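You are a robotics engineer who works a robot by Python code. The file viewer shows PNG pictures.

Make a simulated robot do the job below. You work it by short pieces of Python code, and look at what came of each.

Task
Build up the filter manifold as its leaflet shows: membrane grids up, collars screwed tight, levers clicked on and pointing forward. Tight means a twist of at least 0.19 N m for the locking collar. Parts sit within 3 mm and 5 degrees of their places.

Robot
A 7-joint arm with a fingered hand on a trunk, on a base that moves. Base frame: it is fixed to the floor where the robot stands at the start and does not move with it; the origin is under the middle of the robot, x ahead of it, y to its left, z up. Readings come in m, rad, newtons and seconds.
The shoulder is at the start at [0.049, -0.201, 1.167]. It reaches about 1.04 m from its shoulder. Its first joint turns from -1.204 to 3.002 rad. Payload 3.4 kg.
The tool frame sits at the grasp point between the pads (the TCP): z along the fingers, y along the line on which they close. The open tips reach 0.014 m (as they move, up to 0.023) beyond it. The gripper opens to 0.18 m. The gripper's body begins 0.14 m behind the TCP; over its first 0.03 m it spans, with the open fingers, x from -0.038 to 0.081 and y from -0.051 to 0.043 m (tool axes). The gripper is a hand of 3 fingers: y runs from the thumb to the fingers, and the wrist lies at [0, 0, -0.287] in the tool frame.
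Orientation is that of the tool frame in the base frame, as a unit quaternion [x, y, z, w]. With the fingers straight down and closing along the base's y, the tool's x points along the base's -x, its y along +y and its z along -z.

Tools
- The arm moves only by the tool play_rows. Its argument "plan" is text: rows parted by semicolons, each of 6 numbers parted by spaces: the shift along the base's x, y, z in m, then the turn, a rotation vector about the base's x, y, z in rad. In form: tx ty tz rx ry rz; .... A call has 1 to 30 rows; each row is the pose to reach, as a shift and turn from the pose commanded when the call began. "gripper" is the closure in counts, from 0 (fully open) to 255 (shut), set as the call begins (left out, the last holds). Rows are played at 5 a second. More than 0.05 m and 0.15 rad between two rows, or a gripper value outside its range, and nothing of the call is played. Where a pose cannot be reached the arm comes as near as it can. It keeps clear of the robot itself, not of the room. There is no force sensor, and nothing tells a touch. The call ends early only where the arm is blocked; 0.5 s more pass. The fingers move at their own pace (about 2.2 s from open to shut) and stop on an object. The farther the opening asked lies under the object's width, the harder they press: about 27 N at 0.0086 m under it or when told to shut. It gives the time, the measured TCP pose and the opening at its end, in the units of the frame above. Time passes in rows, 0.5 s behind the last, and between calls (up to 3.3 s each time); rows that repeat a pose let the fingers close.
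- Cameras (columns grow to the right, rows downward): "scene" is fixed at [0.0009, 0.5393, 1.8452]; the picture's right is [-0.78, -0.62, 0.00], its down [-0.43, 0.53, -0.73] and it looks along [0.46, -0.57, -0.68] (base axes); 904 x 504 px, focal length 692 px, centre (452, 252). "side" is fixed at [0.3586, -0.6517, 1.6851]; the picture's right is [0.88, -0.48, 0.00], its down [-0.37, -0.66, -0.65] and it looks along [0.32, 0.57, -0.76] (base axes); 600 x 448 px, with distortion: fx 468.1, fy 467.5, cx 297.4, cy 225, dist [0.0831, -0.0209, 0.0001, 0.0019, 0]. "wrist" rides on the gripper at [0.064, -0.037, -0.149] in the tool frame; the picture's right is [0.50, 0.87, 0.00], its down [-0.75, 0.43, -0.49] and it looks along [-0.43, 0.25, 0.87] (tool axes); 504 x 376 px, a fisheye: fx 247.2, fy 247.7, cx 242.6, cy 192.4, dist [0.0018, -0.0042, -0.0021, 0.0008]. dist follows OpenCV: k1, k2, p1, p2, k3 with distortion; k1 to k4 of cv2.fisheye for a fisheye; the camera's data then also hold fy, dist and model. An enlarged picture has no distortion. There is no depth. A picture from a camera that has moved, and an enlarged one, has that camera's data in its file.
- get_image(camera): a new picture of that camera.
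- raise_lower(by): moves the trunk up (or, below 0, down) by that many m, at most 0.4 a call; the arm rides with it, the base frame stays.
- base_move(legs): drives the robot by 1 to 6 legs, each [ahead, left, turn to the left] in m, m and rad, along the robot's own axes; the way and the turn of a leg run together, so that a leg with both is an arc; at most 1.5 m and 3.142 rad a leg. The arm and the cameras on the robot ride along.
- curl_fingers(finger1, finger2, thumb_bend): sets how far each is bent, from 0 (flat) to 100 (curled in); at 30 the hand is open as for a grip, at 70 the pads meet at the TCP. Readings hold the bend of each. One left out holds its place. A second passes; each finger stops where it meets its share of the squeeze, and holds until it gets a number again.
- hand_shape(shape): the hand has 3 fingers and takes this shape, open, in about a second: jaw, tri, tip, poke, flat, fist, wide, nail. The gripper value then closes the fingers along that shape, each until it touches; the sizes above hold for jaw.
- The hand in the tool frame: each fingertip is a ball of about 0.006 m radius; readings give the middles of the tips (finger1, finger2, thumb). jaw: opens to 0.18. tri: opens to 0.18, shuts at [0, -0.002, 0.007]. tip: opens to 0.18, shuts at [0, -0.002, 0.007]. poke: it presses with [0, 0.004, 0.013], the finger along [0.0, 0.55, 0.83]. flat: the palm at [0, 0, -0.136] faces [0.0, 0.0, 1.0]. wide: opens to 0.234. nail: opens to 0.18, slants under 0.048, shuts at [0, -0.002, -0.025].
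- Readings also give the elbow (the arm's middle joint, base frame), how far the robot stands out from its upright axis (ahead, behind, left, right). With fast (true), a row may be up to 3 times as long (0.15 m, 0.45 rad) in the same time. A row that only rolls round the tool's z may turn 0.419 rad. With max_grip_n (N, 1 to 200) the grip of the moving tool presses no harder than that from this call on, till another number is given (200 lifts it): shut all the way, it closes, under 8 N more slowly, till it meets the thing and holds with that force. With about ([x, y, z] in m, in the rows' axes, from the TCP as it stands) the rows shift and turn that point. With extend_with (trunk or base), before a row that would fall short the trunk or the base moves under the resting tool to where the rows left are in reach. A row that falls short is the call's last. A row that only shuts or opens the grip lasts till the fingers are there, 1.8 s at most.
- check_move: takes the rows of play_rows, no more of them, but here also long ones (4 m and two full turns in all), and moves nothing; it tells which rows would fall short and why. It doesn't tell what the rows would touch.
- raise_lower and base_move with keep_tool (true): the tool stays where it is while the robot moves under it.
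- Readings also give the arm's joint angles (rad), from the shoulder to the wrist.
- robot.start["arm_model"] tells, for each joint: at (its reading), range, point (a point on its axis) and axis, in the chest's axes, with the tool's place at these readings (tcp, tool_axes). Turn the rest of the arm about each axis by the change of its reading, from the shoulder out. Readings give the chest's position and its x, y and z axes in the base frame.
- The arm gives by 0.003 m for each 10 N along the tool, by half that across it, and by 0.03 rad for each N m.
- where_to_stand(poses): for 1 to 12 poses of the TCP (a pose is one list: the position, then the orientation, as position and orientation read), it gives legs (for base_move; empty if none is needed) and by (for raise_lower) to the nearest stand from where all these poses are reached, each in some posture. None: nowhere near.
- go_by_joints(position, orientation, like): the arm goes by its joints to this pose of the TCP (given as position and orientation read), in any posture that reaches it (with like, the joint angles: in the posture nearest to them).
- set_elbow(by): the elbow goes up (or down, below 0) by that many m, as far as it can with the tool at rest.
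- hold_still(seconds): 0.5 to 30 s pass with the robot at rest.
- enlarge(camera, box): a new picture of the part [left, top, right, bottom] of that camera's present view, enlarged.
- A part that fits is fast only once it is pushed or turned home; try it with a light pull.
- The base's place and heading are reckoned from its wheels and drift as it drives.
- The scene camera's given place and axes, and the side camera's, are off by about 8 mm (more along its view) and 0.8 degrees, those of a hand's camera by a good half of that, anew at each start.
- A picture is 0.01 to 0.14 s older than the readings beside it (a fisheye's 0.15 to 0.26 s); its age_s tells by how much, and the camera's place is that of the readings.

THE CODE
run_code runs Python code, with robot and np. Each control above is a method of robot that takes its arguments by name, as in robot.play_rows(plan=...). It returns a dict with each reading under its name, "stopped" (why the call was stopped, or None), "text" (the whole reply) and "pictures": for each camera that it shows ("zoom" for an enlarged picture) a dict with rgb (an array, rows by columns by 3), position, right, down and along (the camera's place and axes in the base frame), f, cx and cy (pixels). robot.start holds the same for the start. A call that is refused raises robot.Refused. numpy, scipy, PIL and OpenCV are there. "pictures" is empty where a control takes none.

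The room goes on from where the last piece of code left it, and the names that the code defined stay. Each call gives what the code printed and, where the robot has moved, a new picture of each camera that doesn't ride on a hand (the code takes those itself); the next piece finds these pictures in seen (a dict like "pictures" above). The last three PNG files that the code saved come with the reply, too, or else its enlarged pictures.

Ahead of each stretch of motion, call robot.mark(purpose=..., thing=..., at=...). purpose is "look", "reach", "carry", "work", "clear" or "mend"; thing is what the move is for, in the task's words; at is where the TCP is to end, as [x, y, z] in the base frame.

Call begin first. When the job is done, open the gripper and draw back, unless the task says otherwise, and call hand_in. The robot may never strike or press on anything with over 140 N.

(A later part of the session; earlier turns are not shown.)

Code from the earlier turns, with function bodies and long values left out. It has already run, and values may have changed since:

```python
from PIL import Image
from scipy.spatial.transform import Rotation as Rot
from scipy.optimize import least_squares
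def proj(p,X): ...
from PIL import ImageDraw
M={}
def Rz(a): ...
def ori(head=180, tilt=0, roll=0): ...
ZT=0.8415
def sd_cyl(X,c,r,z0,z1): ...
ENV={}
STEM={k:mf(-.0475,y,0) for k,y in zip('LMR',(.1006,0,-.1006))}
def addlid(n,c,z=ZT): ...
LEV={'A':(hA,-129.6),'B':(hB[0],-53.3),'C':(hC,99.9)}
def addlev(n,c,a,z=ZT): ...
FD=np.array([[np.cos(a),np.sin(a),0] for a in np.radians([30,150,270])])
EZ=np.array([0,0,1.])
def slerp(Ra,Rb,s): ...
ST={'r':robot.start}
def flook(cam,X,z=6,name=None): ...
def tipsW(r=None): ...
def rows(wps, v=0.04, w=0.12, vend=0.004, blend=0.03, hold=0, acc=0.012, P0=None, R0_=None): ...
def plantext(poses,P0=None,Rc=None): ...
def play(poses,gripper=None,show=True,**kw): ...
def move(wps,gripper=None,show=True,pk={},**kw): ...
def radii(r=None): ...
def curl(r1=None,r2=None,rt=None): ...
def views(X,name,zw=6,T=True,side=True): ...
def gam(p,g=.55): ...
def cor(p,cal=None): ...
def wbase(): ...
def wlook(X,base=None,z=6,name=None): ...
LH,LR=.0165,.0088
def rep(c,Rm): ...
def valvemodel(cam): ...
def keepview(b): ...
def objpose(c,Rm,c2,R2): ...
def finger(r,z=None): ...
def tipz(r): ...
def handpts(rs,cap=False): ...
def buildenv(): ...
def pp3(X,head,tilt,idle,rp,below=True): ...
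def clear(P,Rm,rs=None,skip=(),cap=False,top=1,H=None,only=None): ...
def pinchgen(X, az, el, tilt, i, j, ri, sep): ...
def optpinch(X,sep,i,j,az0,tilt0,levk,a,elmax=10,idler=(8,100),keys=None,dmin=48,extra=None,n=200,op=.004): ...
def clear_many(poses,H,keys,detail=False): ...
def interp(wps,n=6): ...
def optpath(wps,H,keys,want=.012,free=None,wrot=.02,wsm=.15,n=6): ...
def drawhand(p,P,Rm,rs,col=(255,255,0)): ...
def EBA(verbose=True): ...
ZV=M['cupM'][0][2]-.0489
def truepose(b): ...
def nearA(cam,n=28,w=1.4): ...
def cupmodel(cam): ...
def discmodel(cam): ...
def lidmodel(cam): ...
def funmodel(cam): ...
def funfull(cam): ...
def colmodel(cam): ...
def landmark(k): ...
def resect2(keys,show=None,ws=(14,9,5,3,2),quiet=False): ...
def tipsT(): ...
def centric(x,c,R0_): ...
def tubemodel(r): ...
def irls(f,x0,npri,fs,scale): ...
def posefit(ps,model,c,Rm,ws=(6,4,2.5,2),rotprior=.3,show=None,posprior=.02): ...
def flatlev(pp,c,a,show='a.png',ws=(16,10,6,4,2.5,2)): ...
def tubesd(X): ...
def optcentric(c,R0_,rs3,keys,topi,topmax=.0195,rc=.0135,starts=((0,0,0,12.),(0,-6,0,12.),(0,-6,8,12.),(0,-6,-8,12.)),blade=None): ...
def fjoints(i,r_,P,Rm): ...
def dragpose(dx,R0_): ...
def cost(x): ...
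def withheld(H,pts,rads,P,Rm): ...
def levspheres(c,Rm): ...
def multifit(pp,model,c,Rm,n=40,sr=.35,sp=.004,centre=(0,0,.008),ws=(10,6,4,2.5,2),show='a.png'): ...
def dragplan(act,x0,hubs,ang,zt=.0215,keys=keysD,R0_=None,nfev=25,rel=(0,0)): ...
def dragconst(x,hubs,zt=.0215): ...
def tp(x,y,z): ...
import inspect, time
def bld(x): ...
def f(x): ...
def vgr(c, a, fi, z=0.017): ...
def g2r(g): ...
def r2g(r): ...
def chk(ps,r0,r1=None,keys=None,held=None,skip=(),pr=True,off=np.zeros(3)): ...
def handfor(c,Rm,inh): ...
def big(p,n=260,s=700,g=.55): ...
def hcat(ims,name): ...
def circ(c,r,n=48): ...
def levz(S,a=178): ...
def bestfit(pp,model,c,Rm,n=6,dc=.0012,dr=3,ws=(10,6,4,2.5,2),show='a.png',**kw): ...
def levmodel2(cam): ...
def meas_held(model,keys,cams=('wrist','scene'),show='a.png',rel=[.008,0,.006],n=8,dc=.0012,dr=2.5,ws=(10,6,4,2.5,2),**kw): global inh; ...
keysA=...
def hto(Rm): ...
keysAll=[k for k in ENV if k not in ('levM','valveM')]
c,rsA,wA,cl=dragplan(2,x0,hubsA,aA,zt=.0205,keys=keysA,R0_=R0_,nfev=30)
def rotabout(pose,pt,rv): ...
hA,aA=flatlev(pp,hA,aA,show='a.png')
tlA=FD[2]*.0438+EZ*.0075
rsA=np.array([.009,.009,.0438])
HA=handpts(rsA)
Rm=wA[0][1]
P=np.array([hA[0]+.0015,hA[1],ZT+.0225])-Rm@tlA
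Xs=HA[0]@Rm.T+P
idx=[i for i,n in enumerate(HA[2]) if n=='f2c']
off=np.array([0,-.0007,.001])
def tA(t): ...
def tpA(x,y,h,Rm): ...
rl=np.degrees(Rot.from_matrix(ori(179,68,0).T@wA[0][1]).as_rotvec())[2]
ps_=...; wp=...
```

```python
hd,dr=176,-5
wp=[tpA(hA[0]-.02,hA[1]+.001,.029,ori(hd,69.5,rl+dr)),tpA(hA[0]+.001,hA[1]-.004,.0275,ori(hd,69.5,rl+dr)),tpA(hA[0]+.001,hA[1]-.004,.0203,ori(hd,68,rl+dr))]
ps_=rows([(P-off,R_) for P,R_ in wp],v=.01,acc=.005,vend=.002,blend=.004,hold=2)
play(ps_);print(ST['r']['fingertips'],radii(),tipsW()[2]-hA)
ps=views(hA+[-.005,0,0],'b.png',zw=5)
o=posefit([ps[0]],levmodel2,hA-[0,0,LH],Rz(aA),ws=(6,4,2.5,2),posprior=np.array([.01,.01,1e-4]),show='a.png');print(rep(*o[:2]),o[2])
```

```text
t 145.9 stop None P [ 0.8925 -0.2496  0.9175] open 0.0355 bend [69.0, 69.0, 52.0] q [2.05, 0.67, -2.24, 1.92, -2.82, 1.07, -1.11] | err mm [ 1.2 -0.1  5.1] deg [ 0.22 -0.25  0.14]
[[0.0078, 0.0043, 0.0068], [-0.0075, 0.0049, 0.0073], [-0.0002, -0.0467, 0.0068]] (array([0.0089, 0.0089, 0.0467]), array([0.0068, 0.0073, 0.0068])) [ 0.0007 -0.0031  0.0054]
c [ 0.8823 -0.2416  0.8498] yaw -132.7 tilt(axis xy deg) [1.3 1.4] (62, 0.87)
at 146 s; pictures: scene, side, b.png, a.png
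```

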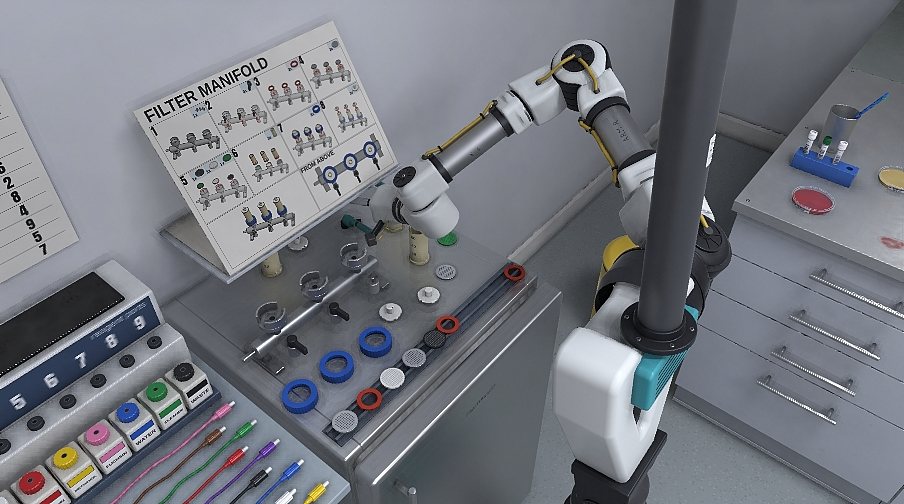

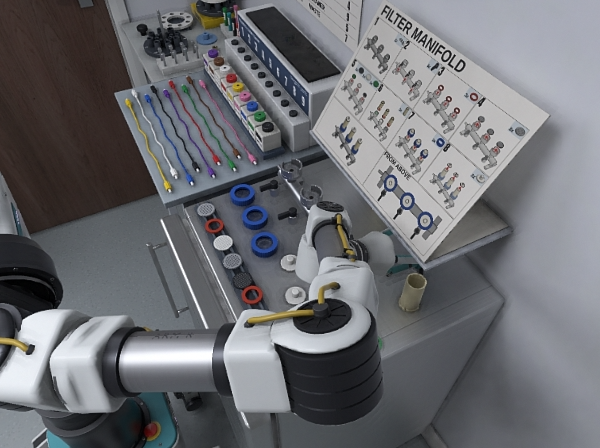

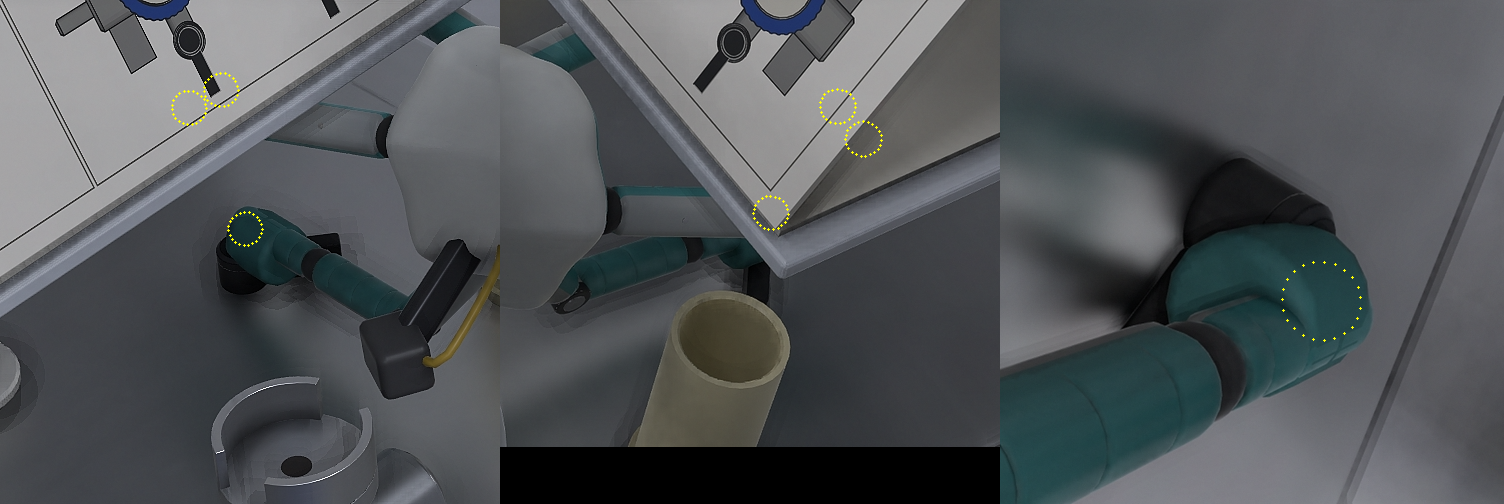

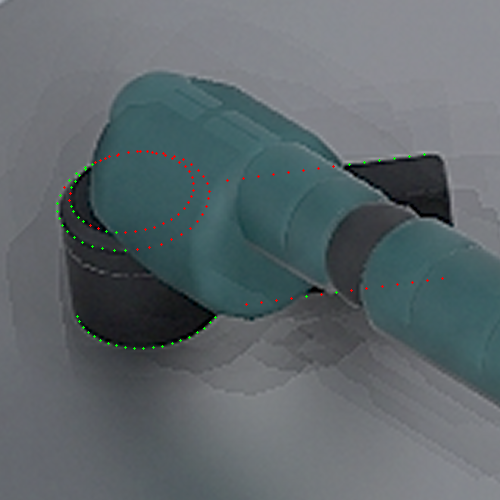

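```python
rsA=np.array([.009,.009,.046]);tlA=FD[2]*.046+EZ*.0072
R0_=ST['cR'];x0=np.r_[rsA,np.concatenate([Rot.from_matrix(R_@R0_.T).as_rotvec() for _,R_ in wA])]
hubsA=[hA[:2],np.array([.845,-.222]),np.array([.80,-.206]),np.array([.755,-.198]),np.array([.71,-.195]),np.array([.672,-.195])]
HA=handpts(rsA)
def bldA(x,h=.022): return [tpA(hb[0]+.001,hb[1]-.003,h,(Rot.from_rotvec(x[3*i-3:3*i]).as_matrix()@R0_ if i else R0_)) for i,hb in enumerate(hubsA)]
def f(x):
    w=bldA(x);D=clear_many(interp(w,3),HA,keysA).min(2)
    return np.r_[(np.maximum(0,.015-D)**2/.015*2).ravel(),.02*np.diff(np.r_[[[0,0,0]],x.reshape(-1,3)],axis=0).ravel()]
s=least_squares(f,x0[6:],x_scale=.03,max_nfev=25);wA2=bldA(s.x);print([hto(R_) for _,R_ in wA2]);print(clear_many(interp(wA2,3),HA,keysA,True))
wc=[(P-off*[1,1,0],R_) for P,R_ in bldA(s.x,.0188)]
print(wc[0][0]-ST['cP']);print(robot.check_move(plan=plantext(wc))['text'])
```

```text
[(176, 68), (183, 64), (184, 61), (187, 60), (189, 58), (189, 56)]
[(7.6, 'shelf', 'palm'), (10.4, 'shelf', 'f0a'), (12.3, 'fun1', 'palm'), (12.2, 'fun1', 'palm'), (12.7, 'fun1', 'palm'), (14.8, 'fun1', 'f2a'), (17.7, 'fun1', 'f2a'), (19.7, 'fun1', 'f2a'), (20.3, 'cupR', 'f0b'), (15.8, 'cupR', 'f0b'), (13.3, 'cupR', 'f0b'), (13.1, 'cupR', 'f0b'), (14.4, 'tube', 'f0c'), (13.5, 'tube', 'f0c'), (13.4, 'fun1', 'f1b'), (12.8, 'lid2', 'f2b')]
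[0.0011 0.0007 0.0014]
every row is in reach
fingertips at the last pose, as now bent (base frame): [[0.699, -0.183, 0.91], [0.702, -0.198, 0.911], [0.673, -0.197, 0.869]]
at 146 s; pictures: scene, side
```

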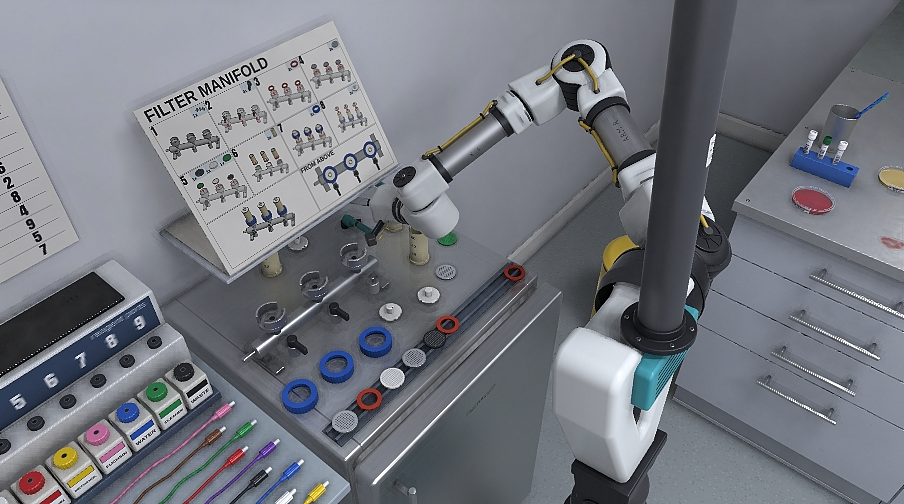

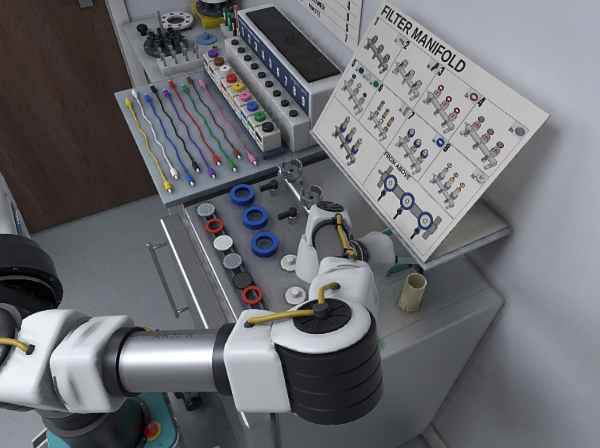

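```python
robot.mark(purpose='work',thing='third lever (draw it out from under the shelf)',at=[float(v) for v in wc[-1][0]])
ps_=rows(wc[1:3],v=.012,acc=.003,hold=2);play(ps_);print(ST['r']['fingertips'],tipsW()[2])
X=np.array([*hubsA[2],ZT+.008]);ps=views(X,'b.png',zw=5)
resect2(['lid3','fub2','fun2','fub3'],ws=(14,9,5,3,2))
h2,a2=flatlev([wlook(X,z=6),flook('scene',X)],hubsA[2],-133,show='a.png');print(h2,a2,tipsT()[2]-h2)
```

```text
t 148.7 stop None P [ 0.8189 -0.2074  0.914 ] open 0.0329 bend [69.0, 69.0, 56.0] q [2.06, 0.78, -2.16, 2.1, -2.69, 1.03, -1.38] | err mm [ 1.8 -0.1  1.7] deg [-0.04 -0.26 -0.23]
[[0.0078, 0.0043, 0.0068], [-0.0075, 0.0049, 0.0073], [0.0002, -0.0436, 0.0092]] [ 0.8059 -0.208   0.8714]
resect ['lid3 23/48', 'fub2 11/28', 'fun2 32/48', 'fub3 3/28'] true-cmd mm [ 1.1  1.2 -0.6] deg [-1.29 -1.84 -0.72] true-read [-0.7  1.3 -2.3]
c [ 0.8041 -0.2072  0.8499] yaw -132.1 tilt(axis xy deg) [-0. -0.] (56, 0.5)
[ 0.8041 -0.2072  0.8664] -132.077478223846 [ 0.0022 -0.0004  0.0025]
at 149 s; pictures: scene, side, b.png, a.png
```

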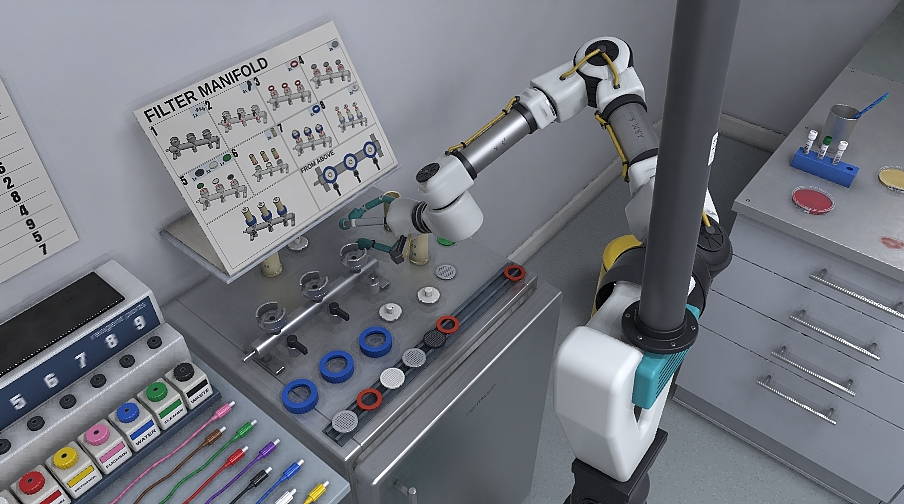

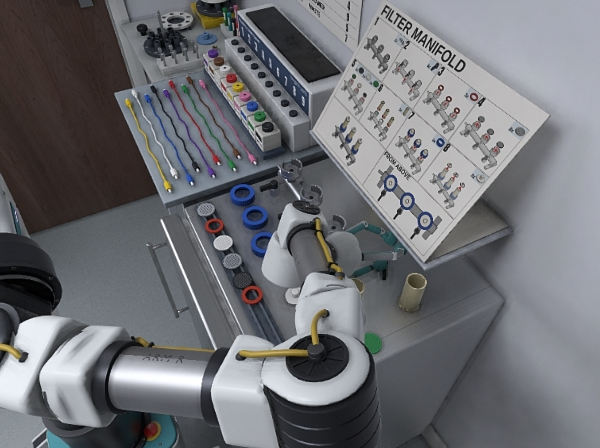

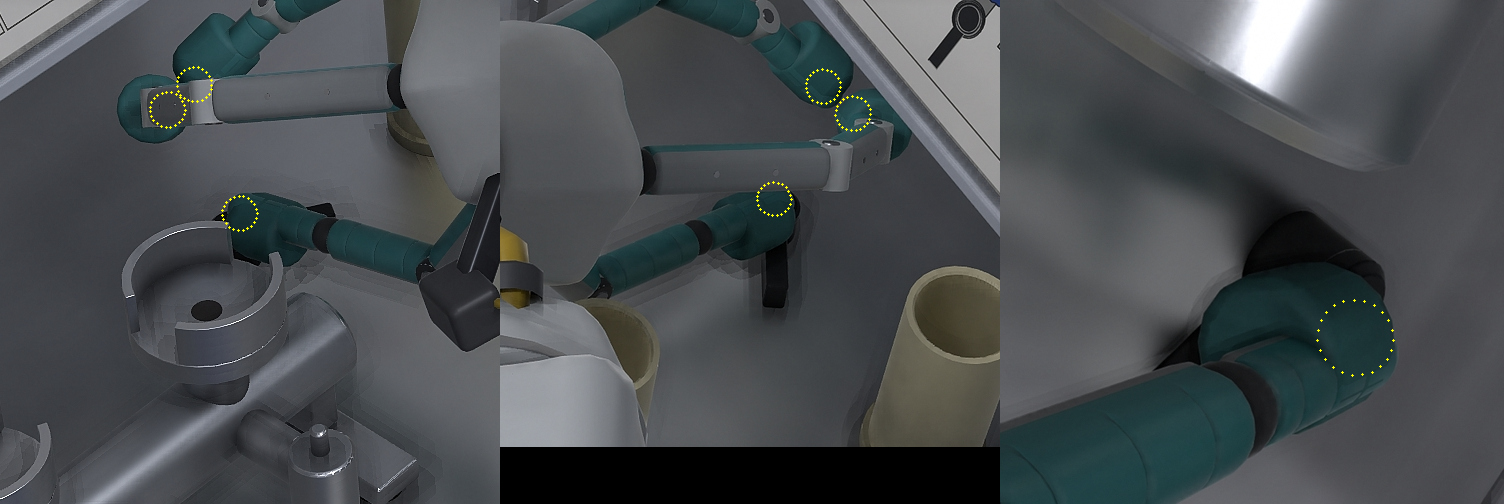

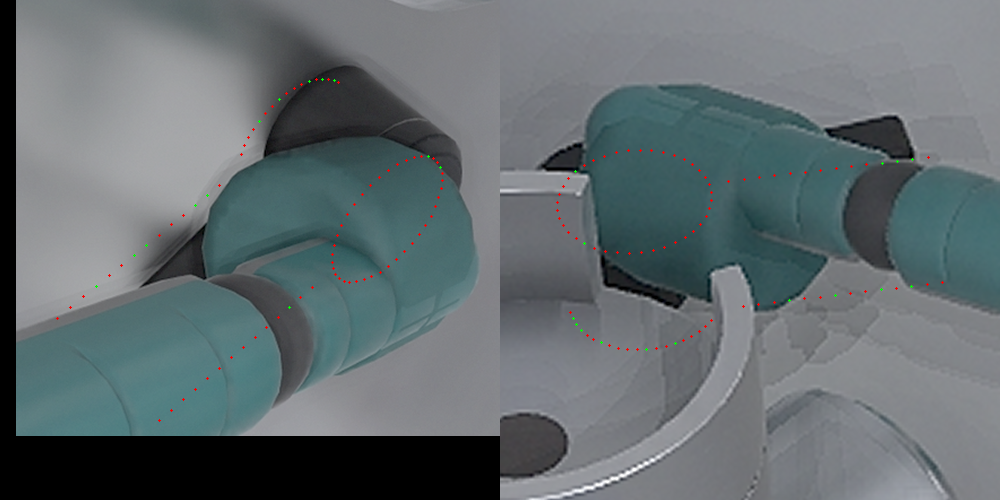

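```python
ps_=rows([(P-[0,0,.001],R_) for P,R_ in wc[3:]],v=.014,acc=.004,hold=2);play(ps_);print(ST['r']['fingertips'],tipsW()[2])
X=np.array([*hubsA[5],ZT+.008]);ps=views(X,'b.png',zw=5)
h2,a2=flatlev([flook('scene',X)],X[:2]+[.005,.002],-118,show='a.png');print(h2,a2,tipsW()[2]-h2)
```

```text
t 151.7 stop None P [ 0.6939 -0.1909  0.9129] open 0.0321 bend [69.0, 69.0, 56.0] q [2.11, 0.89, -2.13, 2.43, -2.61, 1.18, -1.47] | err mm [1.4 1.1 3.3] deg [ 0.21 -0.19 -0.13]
[[0.0078, 0.0043, 0.0068], [-0.0075, 0.0049, 0.0073], [0.0001, -0.0423, 0.0088]] [ 0.6778 -0.1952  0.873 ]
c [ 0.6799 -0.1943  0.8499] yaw -118.4 tilt(axis xy deg) [0. 0.] (51, 0.92)
[ 0.6799 -0.1943  0.8664] -118.3509627044446 [-0.002  -0.0009  0.0067]
at 152 s; pictures: scene, side, b.png, a.png
```

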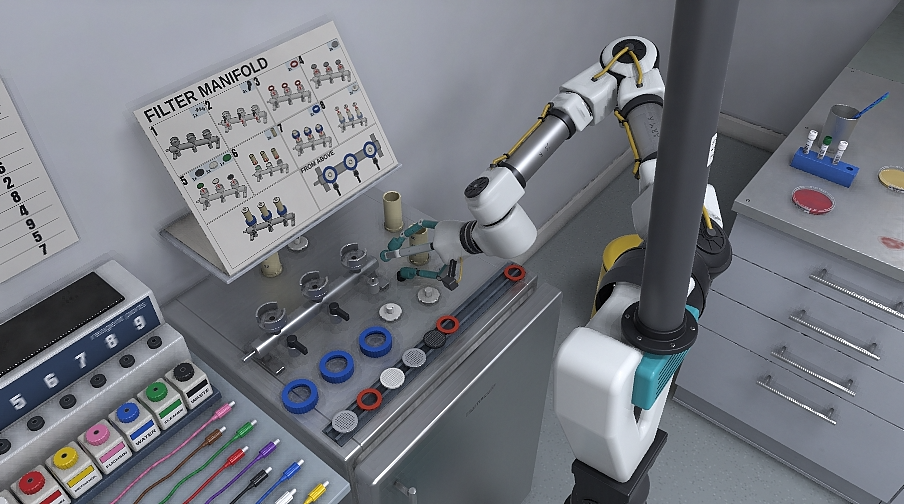

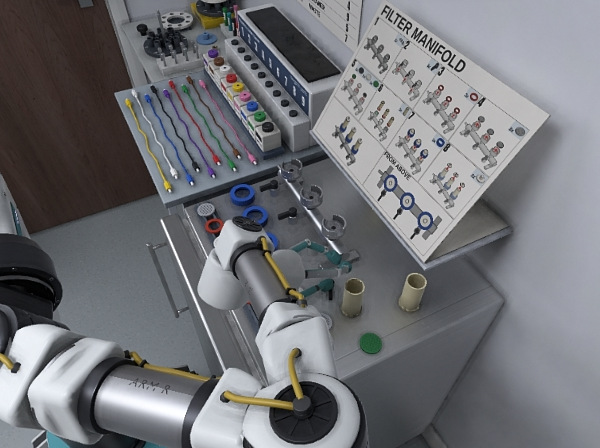

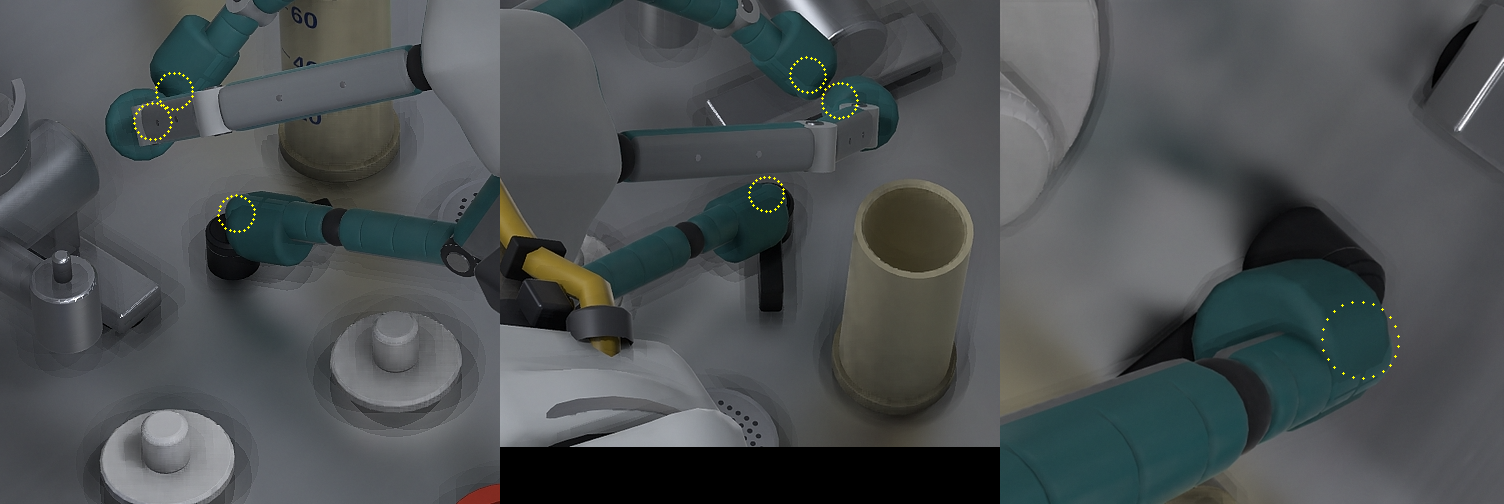

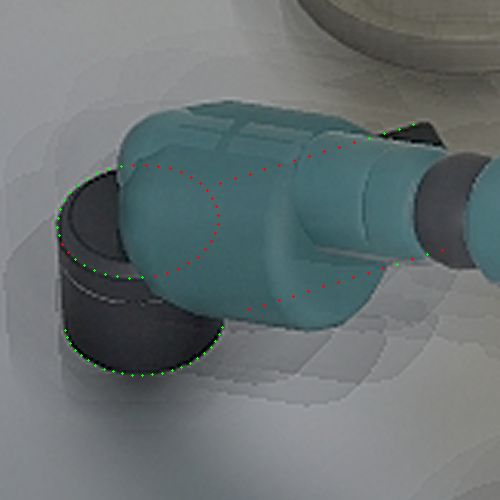

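```python
hc,aB=h2,a2;LEV['A']=(hc,aB);addlev('levA',hc,aB)
kk=[k for k in ENV if k not in('table','levA')]
Hg=handpts([.021,.048,.021])
for x in (.67,.68):
    P,Rm=vgr((x,-.194),aB,1);print(x,clear_many([(P+[0,0,h],Rm) for h in (0,.02,.04,.06,.08)],Hg,kk,True))
Pg,Rg=vgr(hc,aB,1);P0,R0c=ST['cP'],ST['cR']
w0=[(P0+[-.002,0,.015],R0c),(np.array([.68,-.19,.945]),slerp(R0c,Rg,.35)),(np.array([.675,-.19,.94]),slerp(R0c,Rg,.7)),(Pg+[0,0,.05],Rg),(Pg+[0,0,.024],Rg)]
w1=optpath(w0,Hg,[k for k in keysA]+['levA','col2'],want=.018,free=[1,2,3],n=4);print([(np.round(p,3).tolist(),hto(R_)) for p,R_ in w1])
p3=rows(w1[1:],v=.03,w=.14,hold=2,P0=w1[0][0],R0_=w1[0][1]);chk(p3,[.009,.009,.043],[.021,.048,.021])
print(robot.check_move(plan=plantext(w1))['text'])
```

```text
0.67 [(12.8, 'sup3', 'f1c'), (17.3, 'tube', 'f0b'), (24.3, 'fun1', 'f1c'), (24.3, 'fun1', 'f1c'), (25.4, 'fun1', 'f1c')]
0.68 [(12.5, 'foot-1', 'f2c'), (15.5, 'fun1', 'f1c'), (15.5, 'fun1', 'f1c'), (15.5, 'fun1', 'f1c'), (17.5, 'fun1', 'f1c')]
[([0.691, -0.192, 0.925], (189, 56)), ([0.674, -0.177, 0.933], (178, 44)), ([0.665, -0.175, 0.931], (168, 30)), ([0.667, -0.184, 0.915], (162, 16)), ([0.68, -0.194, 0.891], (180, 0))]
18 fun1 f1c | 17 fun1 f1c | 17 fun1 f1c | 16 fun1 f1c | 16 fun1 f1c | 16 fun1 f1c | 17 fun1 f1c | 16 cupR f0b | 18 fun1 f1c | 18 fun1 f1c | 16 tube f0c | 16 tube f0c | 16 fun1 f1c | 15 levA f0c | 15 levA f0c | 15 levA f0c
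every row is in reach
fingertips at the last pose, as now bent (base frame): [[0.689, -0.194, 0.884], [0.677, -0.203, 0.884], [0.658, -0.159, 0.882]]
at 152 s; pictures: scene, side
```

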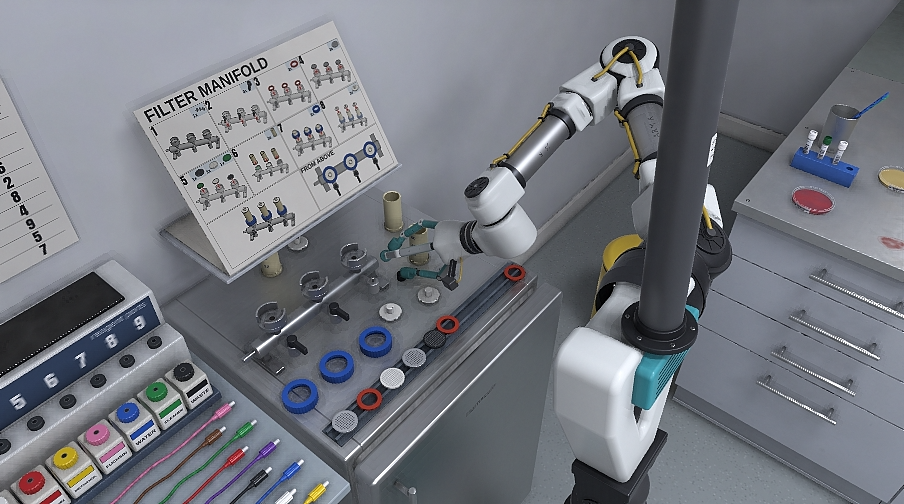

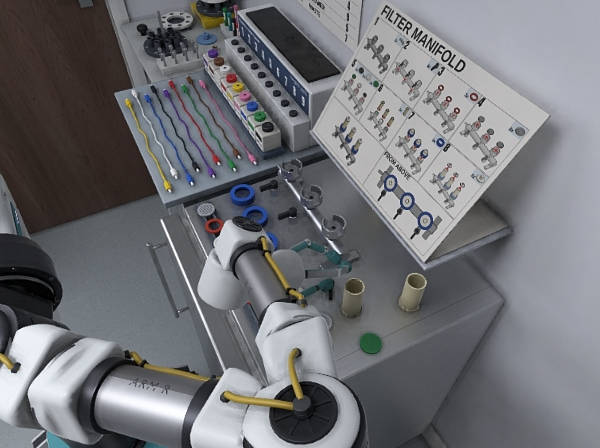

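```python
robot.mark(purpose='reach',thing='third lever',at=[float(v) for v in Pg])
move([w1[0]],v=.01,vend=.006);curl(.021,.048,.021);play(p3)
KR=['cupR','cupM','fub1','lid1','lid2','fun1','fun2','fub2','green','sup3','gas2','gas3']
resect2(KR,show='c.png')
X=np.array([hc[0],hc[1],ZT+.008]);ps=views(X,'b.png',zw=4)
o=bestfit([wlook(X,z=6),flook('scene',X)],levmodel2,np.array([hc[0],hc[1],ZT]),Rz(aB),n=3,dr=0.01,rotprior=np.array([1e-4,1e-4,.3]),posprior=np.array([.02,.02,1e-3]));print(rep(*o[:2]),o[2])
hc=o[0]+[0,0,LH];aB=np.degrees(np.arctan2(o[1][1,0],o[1][0,0]));print(tipsT()-hc)
```

```text
t 152.7 stop None P [ 0.6908 -0.1918  0.9249] open 0.0397 bend [69.0, 69.0, 54.0] q [2.17, 0.89, -2.13, 2.44, -2.55, 1.17, -1.48] | err mm [0.3 0.2 0.3] deg [ 0.15 -0.02 -0.07]
t 153.8 stop None P [ 0.6907 -0.1918  0.9246] open 0.0228 bend [63.0, 51.0, 64.0] q [2.17, 0.89, -2.13, 2.44, -2.55, 1.17, -1.48] | err mm [0.2 0.2 0. ] deg [ 0.17  0.17 -0.14]
{'finger1': 63.6, 'finger2': 51.5, 'thumb_bend': 63.6} (array([0.0224, 0.0484, 0.0215]), array([0.0067, 0.0065, 0.0082]))
t 157.1 stop None P [ 0.6791 -0.1946  0.8918] open 0.0228 bend [63.0, 51.0, 64.0] q [1.96, 0.72, -1.89, 1.65, -1.38, 1.43, -1.24] | err mm [-0.8 -0.3  0.9] deg [-0.06  0.22 -0.21]
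resect ['cupR 45/68', 'fub1 13/28', 'lid1 45/48', 'lid2 22/48', 'fun1 46/48', 'fun2 47/48', 'fub2 6/28', 'green 3/48', 'sup3 4/48', 'gas2 47/48', 'gas3 46/48'] true-cmd mm [-0.2 -0.4 -0. ] deg [-0.15  0.23  0.25] true-read [ 0.5 -0.1 -1. ]
c [ 0.678  -0.1932  0.8506] yaw -122.2 tilt(axis xy deg) [ 0. -0.] (131, 0.49)
[[ 0.024  -0.0003  0.0169]
 [-0.022  -0.0445  0.0168]
 [-0.0097  0.0168  0.0155]]
at 157 s; pictures: scene, side, c.png, b.png, a.png
```

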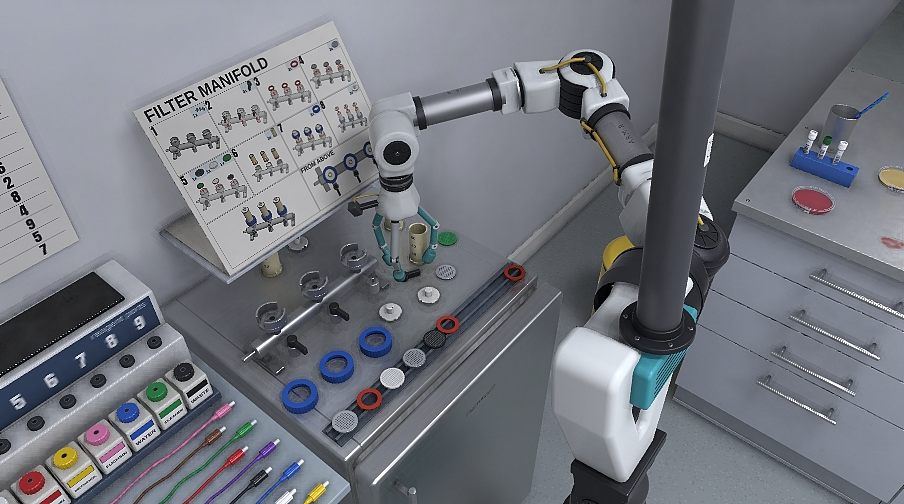

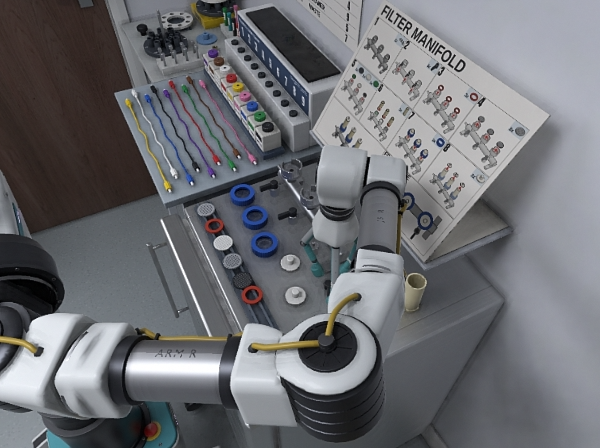

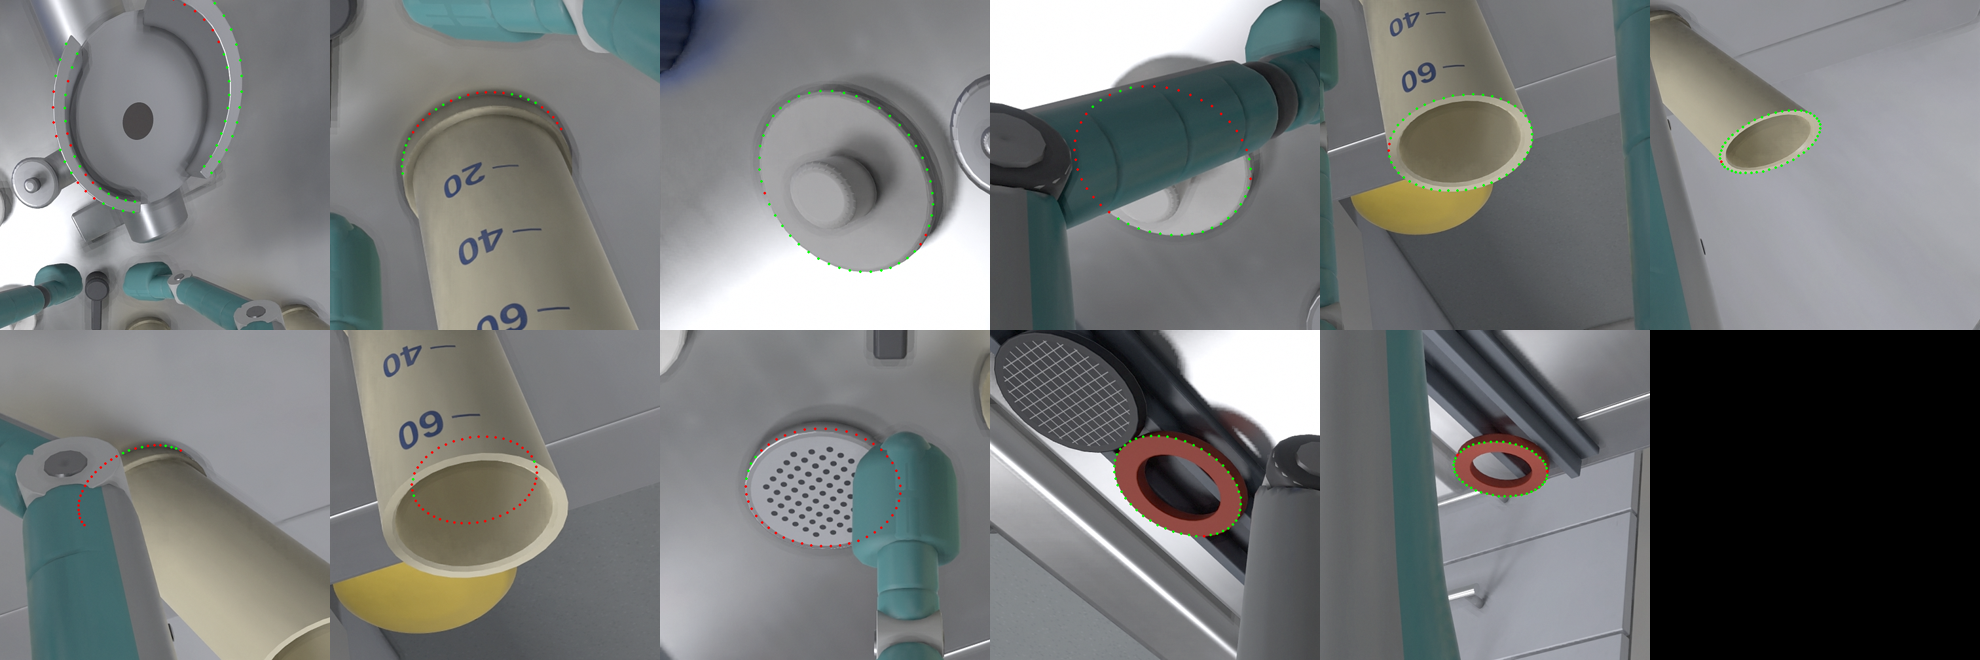

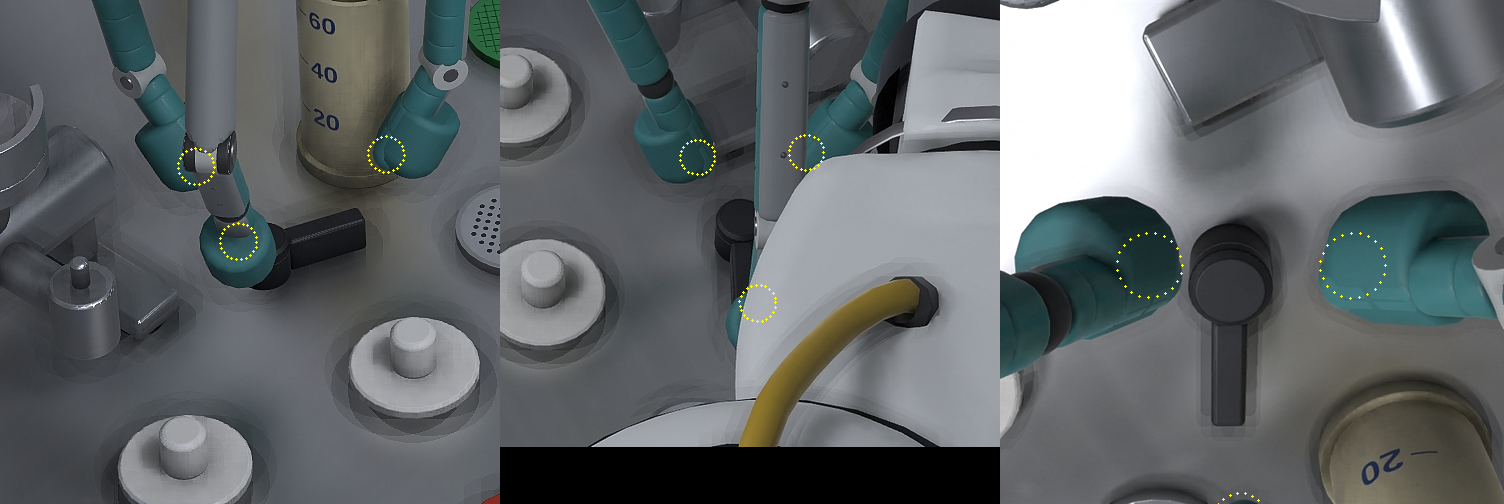

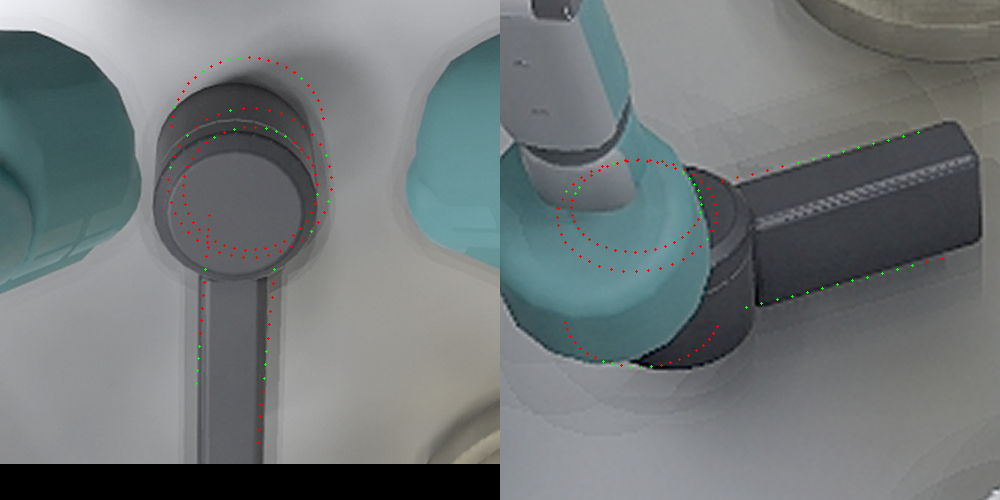

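```python
pp=[wlook(X,z=6),flook('scene',X)]
o=bestfit(pp,levmodel2,np.array([.6752,-.1947,ZT]),Rz(-119),n=4,dc=.0005,dr=0.01,rotprior=np.array([1e-4,1e-4,.3]),posprior=np.array([.02,.02,1e-3]));print(rep(*o[:2]),o[2])
hc=o[0]+[0,0,LH];aB=np.degrees(np.arctan2(o[1][1,0],o[1][0,0]))
if o[2][1]>.65:
    off=ST['tP']-ST['cP'];Pg,Rg=vgr(hc,aB,1,z=.0165)
    move([(Pg-off+[0,0,.012],Rg),(Pg-off,Rg)],v=.008,acc=.005,vend=.002,blend=.004,hold=1)
    curl(.0112,.039,.0112);print(ST['r']['fingertips'])
    inh=(ST['cR'].T@(o[0]-ST['cP']-off),ST['cR'].T@o[1])
    cB,RB,pp=meas_held(levmodel2,['cupR','lid1','lid2','fun1','fun2','gas2','gas3'],show='b.png')
```

```text
c [ 0.6751 -0.1951  0.8504] yaw -118.2 tilt(axis xy deg) [-0.  0.] (199, 0.82)
t 158.6 stop None P [ 0.6751 -0.1945  0.8666] open 0.0228 bend [63.0, 51.0, 64.0] q [1.92, 0.72, -1.92, 1.66, -1.4, 1.38, -1.23] | err mm [-0.2  0.1  0.2] deg [-0.03  0.11  0.21]
t 160.0 stop None P [ 0.675  -0.1947  0.8671] open 0.0053 bend [67.0, 54.0, 67.0] q [1.92, 0.72, -1.91, 1.66, -1.4, 1.38, -1.23] | err mm [-0.3 -0.1  0.7] deg [-0.03  0.11  0.21]
{'finger1': 68.0, 'finger2': 55.5, 'thumb_bend': 68.0} (array([0.0118, 0.0414, 0.0124]), array([0.0077, 0.0076, 0.0069]))
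[[0.0101, 0.0061, 0.0077], [-0.0358, 0.0208, 0.0076], [-0.001, -0.0124, 0.0069]]
resect ['cupR 50/68', 'lid1 46/48', 'lid2 15/48', 'fun1 47/48', 'fun2 22/48', 'gas2 48/48', 'gas3 33/48'] true-cmd mm [0.3 0.3 0.7] deg [-0.06  0.23  0.35] true-read [0.6 0.3 0. ]
c [ 0.6743 -0.1975  0.8513] yaw -118.6 tilt(axis xy deg) [-0.2 -0.2] (205, 0.8) in hand [-0.0028  0.002   0.0159]
at 160 s; pictures: scene, side, a.png, b.png
```

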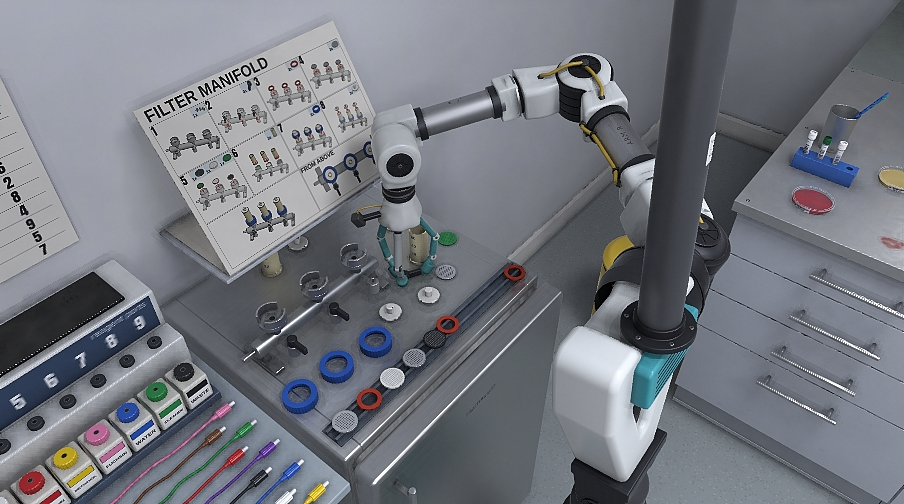

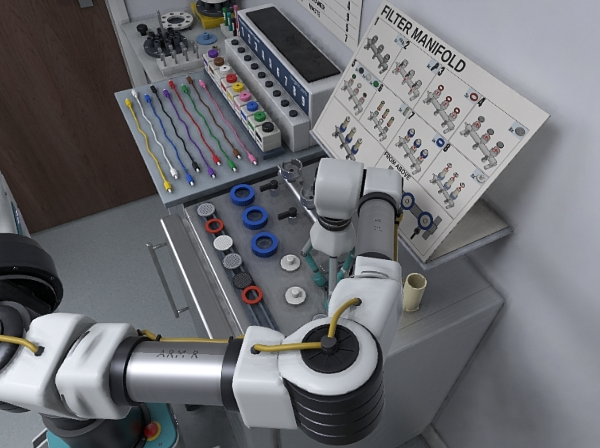

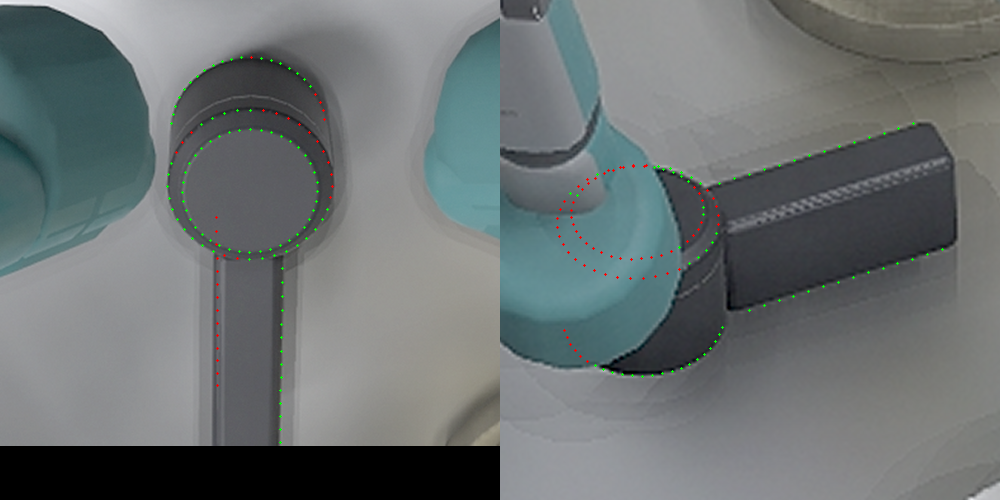

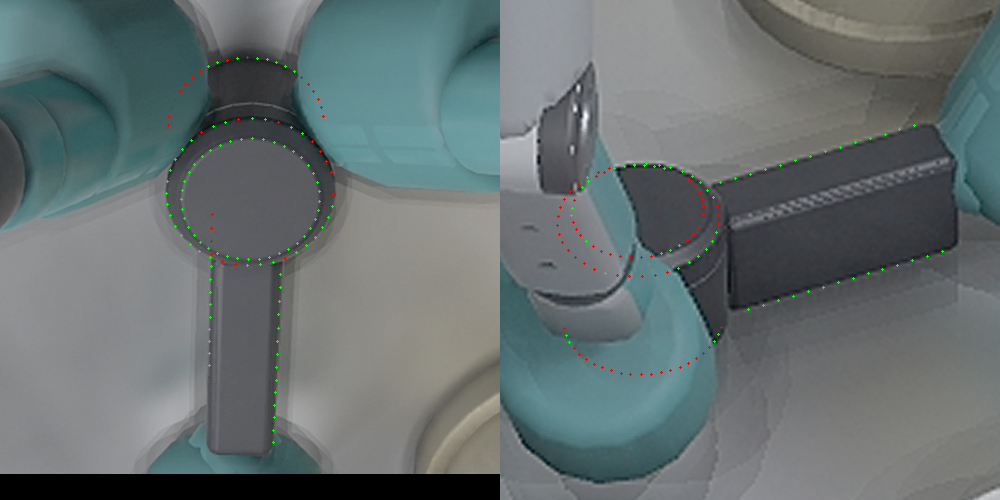

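```python
Ps,Rs=handfor([STEM['R'][0],STEM['R'][1],ZV],Rz(178.1),inh);P0,R0c=ST['cP'],ST['cR']
hs=levspheres(cB,RB);held=((np.array(hs[0])-ST['tP'])@ST['tR'],np.array(hs[1]));rsH=[.012,.041,.012]
H0=handpts(rsH);HH=(np.r_[H0[0],held[0]],np.r_[H0[1],held[1]],H0[2]+['held']*4)
off=np.array([.0005,-.001,0])
w0=[(P0+[0,0,.02],R0c),(P0+[-.008,.008,.06],slerp(R0c,Rs,.2)),(np.array([.665,-.15,.955]),slerp(R0c,Rs,.7)),(Ps+[-.006,-.002,.035],Rs),(Ps+[0,0,.0135],Rs)]
ENV.pop('levA',None);LEV.pop('A',None)
w1=optpath(w0,HH,['cupR','tube','fun1','lid1','lid2','valveR','levM','cupM','leaflet'],want=.014,free=[1,2],n=4)
pc=rows([(P-off,R_) for P,R_ in w1],v=.03,w=.14,hold=2);print(len(pc),chk(pc,rsH,held=held,skip=('table',),off=off))
if chk(pc,rsH,held=held,skip=('table','valveR'),off=off,pr=False)[0]>6:
    robot.mark(purpose='carry',thing='third lever onto the right valve',at=[float(v) for v in Ps])
    play(pc);print(ST['r']['fingertips'])
    KR=['cupR','cupM','gas2','gas3','white','lid2','fun1','lid1']
    cB,RB,pp=meas_held(levmodel2,KR);print('to seat mm',(cB-[*STEM['R'][:2],ZV])*1000)
```

```text
18 tube f0b | 17 tube f0b | 18 tube f0c | 20 valveR f2c | 19 valveR f2c | 19 cupR f0c | 16 cupR f0c | 14 cupR f0c | 12 cupR f2c | 10 cupR f2c | 7 cupR f0c | 6 cupR f0c | 6 cupR f0c | 6 cupR f0c
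14 (5.7, 'cupR', 'f0c')
at 160 s; pictures: none, as the robot has not moved
```

```python
robot.mark(purpose='carry',thing='third lever onto the right valve',at=[float(v) for v in Ps])
play(pc);print(ST['r']['fingertips'])
KR=['cupR','cupM','gas2','gas3','white','lid2','fun1','lid1']
cB,RB,pp=meas_held(levmodel2,KR);print('to seat mm',(cB-[*STEM['R'][:2],ZV])*1000)
cv,Rv,q_=posefit([pp[1]],valvemodel,np.array([STEM['R'][0],STEM['R'][1],ZV]),np.eye(3),ws=(5,3,2),rotprior=1e-4,posprior=np.array([.02,.02,1e-5]),show='b.png');print(cv-STEM['R'],q_)
```

```text
t 162.8 stop None P [ 0.6855 -0.1161  0.9315] open 0.0059 bend [67.0, 54.0, 68.0] q [2.04, 0.52, -1.92, 1.55, -1.25, 1.42, -0.08] | err mm [-0.3  0.1 -0.3] deg [0.24 0.01 0.14]
[[0.0107, 0.007, 0.0079], [-0.0359, 0.0201, 0.0067], [0.0002, -0.0112, 0.0083]]
resect ['cupR 46/68', 'cupM 51/68', 'gas2 36/48', 'gas3 15/48', 'white 18/48', 'lid2 46/48', 'fun1 46/48', 'lid1 26/48'] true-cmd mm [ 0.2 -1.6  0.7] deg [0.17 0.23 0.17] true-read [ 0.5 -1.7  1. ]
c [ 0.6836 -0.1182  0.9167] yaw 178.5 tilt(axis xy deg) [-0.3 -2. ] (212, 0.67) in hand [-0.0016  0.0017  0.0158]
to seat mm [ 0.8082 -0.8815 14.2471]
[ 0.0011 -0.0006 -0.0092] (39, 0.62)
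at 163 s; pictures: scene, side, a.png, b.png
```

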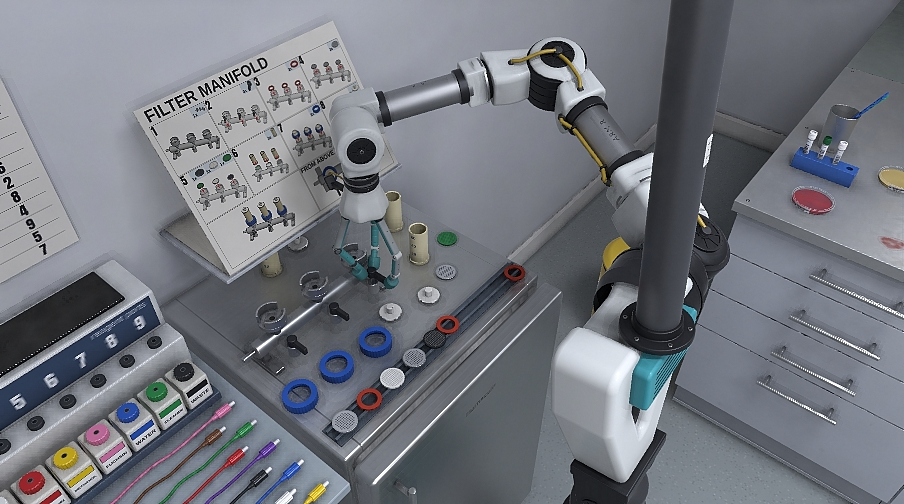

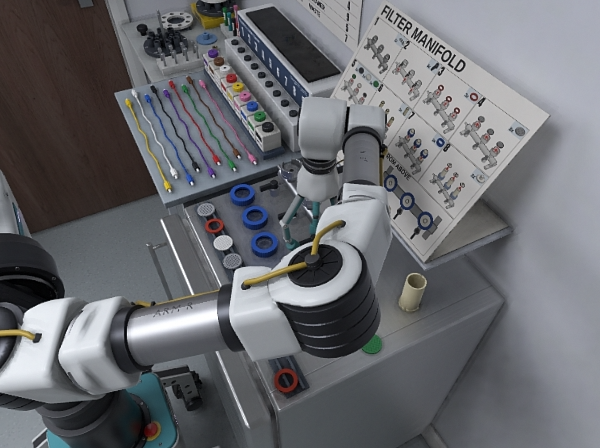

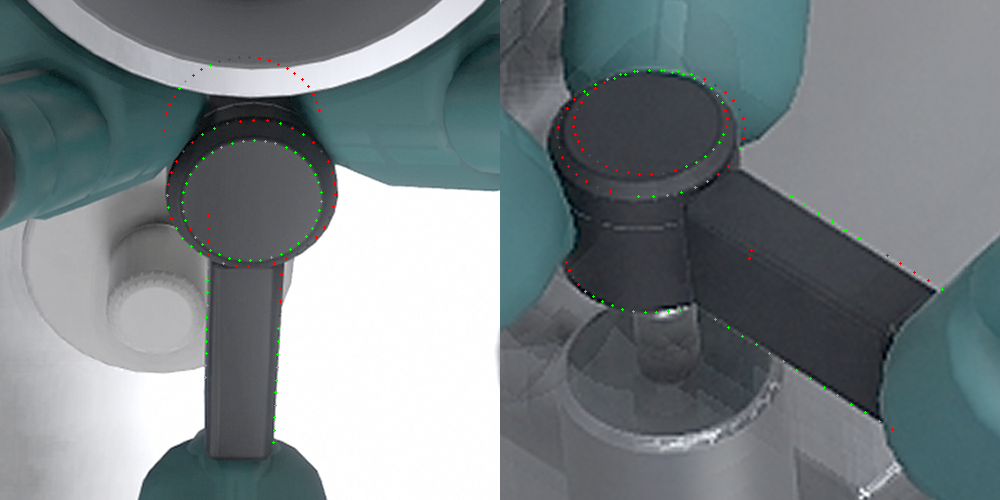

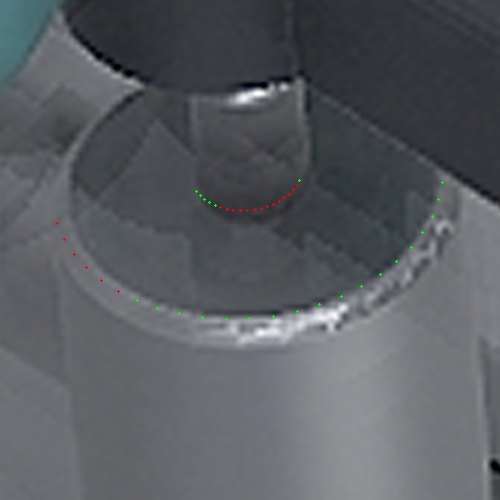

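```python
os_=[]
for p in pp:
    o2=bestfit([p],levmodel2,cB,RB,ws=(6,4,2.5,2),n=5,dc=np.array([.0006,.0006,0]),dr=2,show='a.png',posprior=np.array([.005,.005,1e-5]));print(rep(*o2[:2]),o2[2],(o2[0]-[*STEM['R'][:2],ZV])*1000);os_.append(o2)
def overlay(p,X,items,name,n=100,k=4,g=.55):
    q=cor(p);im=Image.fromarray(gam(p,g));u0,v0=proj(q,np.array(X))[0];u0,v0=int(u0),int(v0);im=im.crop((u0-n,v0-n,u0+n,v0+n)).resize((2*n*k,2*n*k),Image.BICUBIC);d=ImageDraw.Draw(im)
    for c,r,col in items:
        for u,v in (proj(q,circ(c,r))-[u0-n,v0-n]+.5)*k: d.ellipse([u-1,v-1,u+1,v+1],fill=col)
    if name: im.save(name)
    return np.array(im)
S='R';overlay(pp[1],[*STEM[S][:2],ZV+.01],[([*STEM[S][:2],ZV],.003,'lime'),([*STEM[S][:2],ZV-.0007],.0104,'lime'),(o2[0],.0088,'yellow'),(o2[0],.003,'yellow'),(STEM[S],.003,'red')],'b.png');
```

```text
c [ 0.6829 -0.1183  0.9167] yaw 178.2 tilt(axis xy deg) [ 2.  -1.8] (110, 0.75) [ 0.1339 -0.9816 14.2471]
c [ 0.6843 -0.1183  0.9167] yaw 179.6 tilt(axis xy deg) [-1.5  0.9] (118, 0.91) [ 1.5211 -0.9037 14.2471]
at 163 s; pictures: a.png, b.png
```

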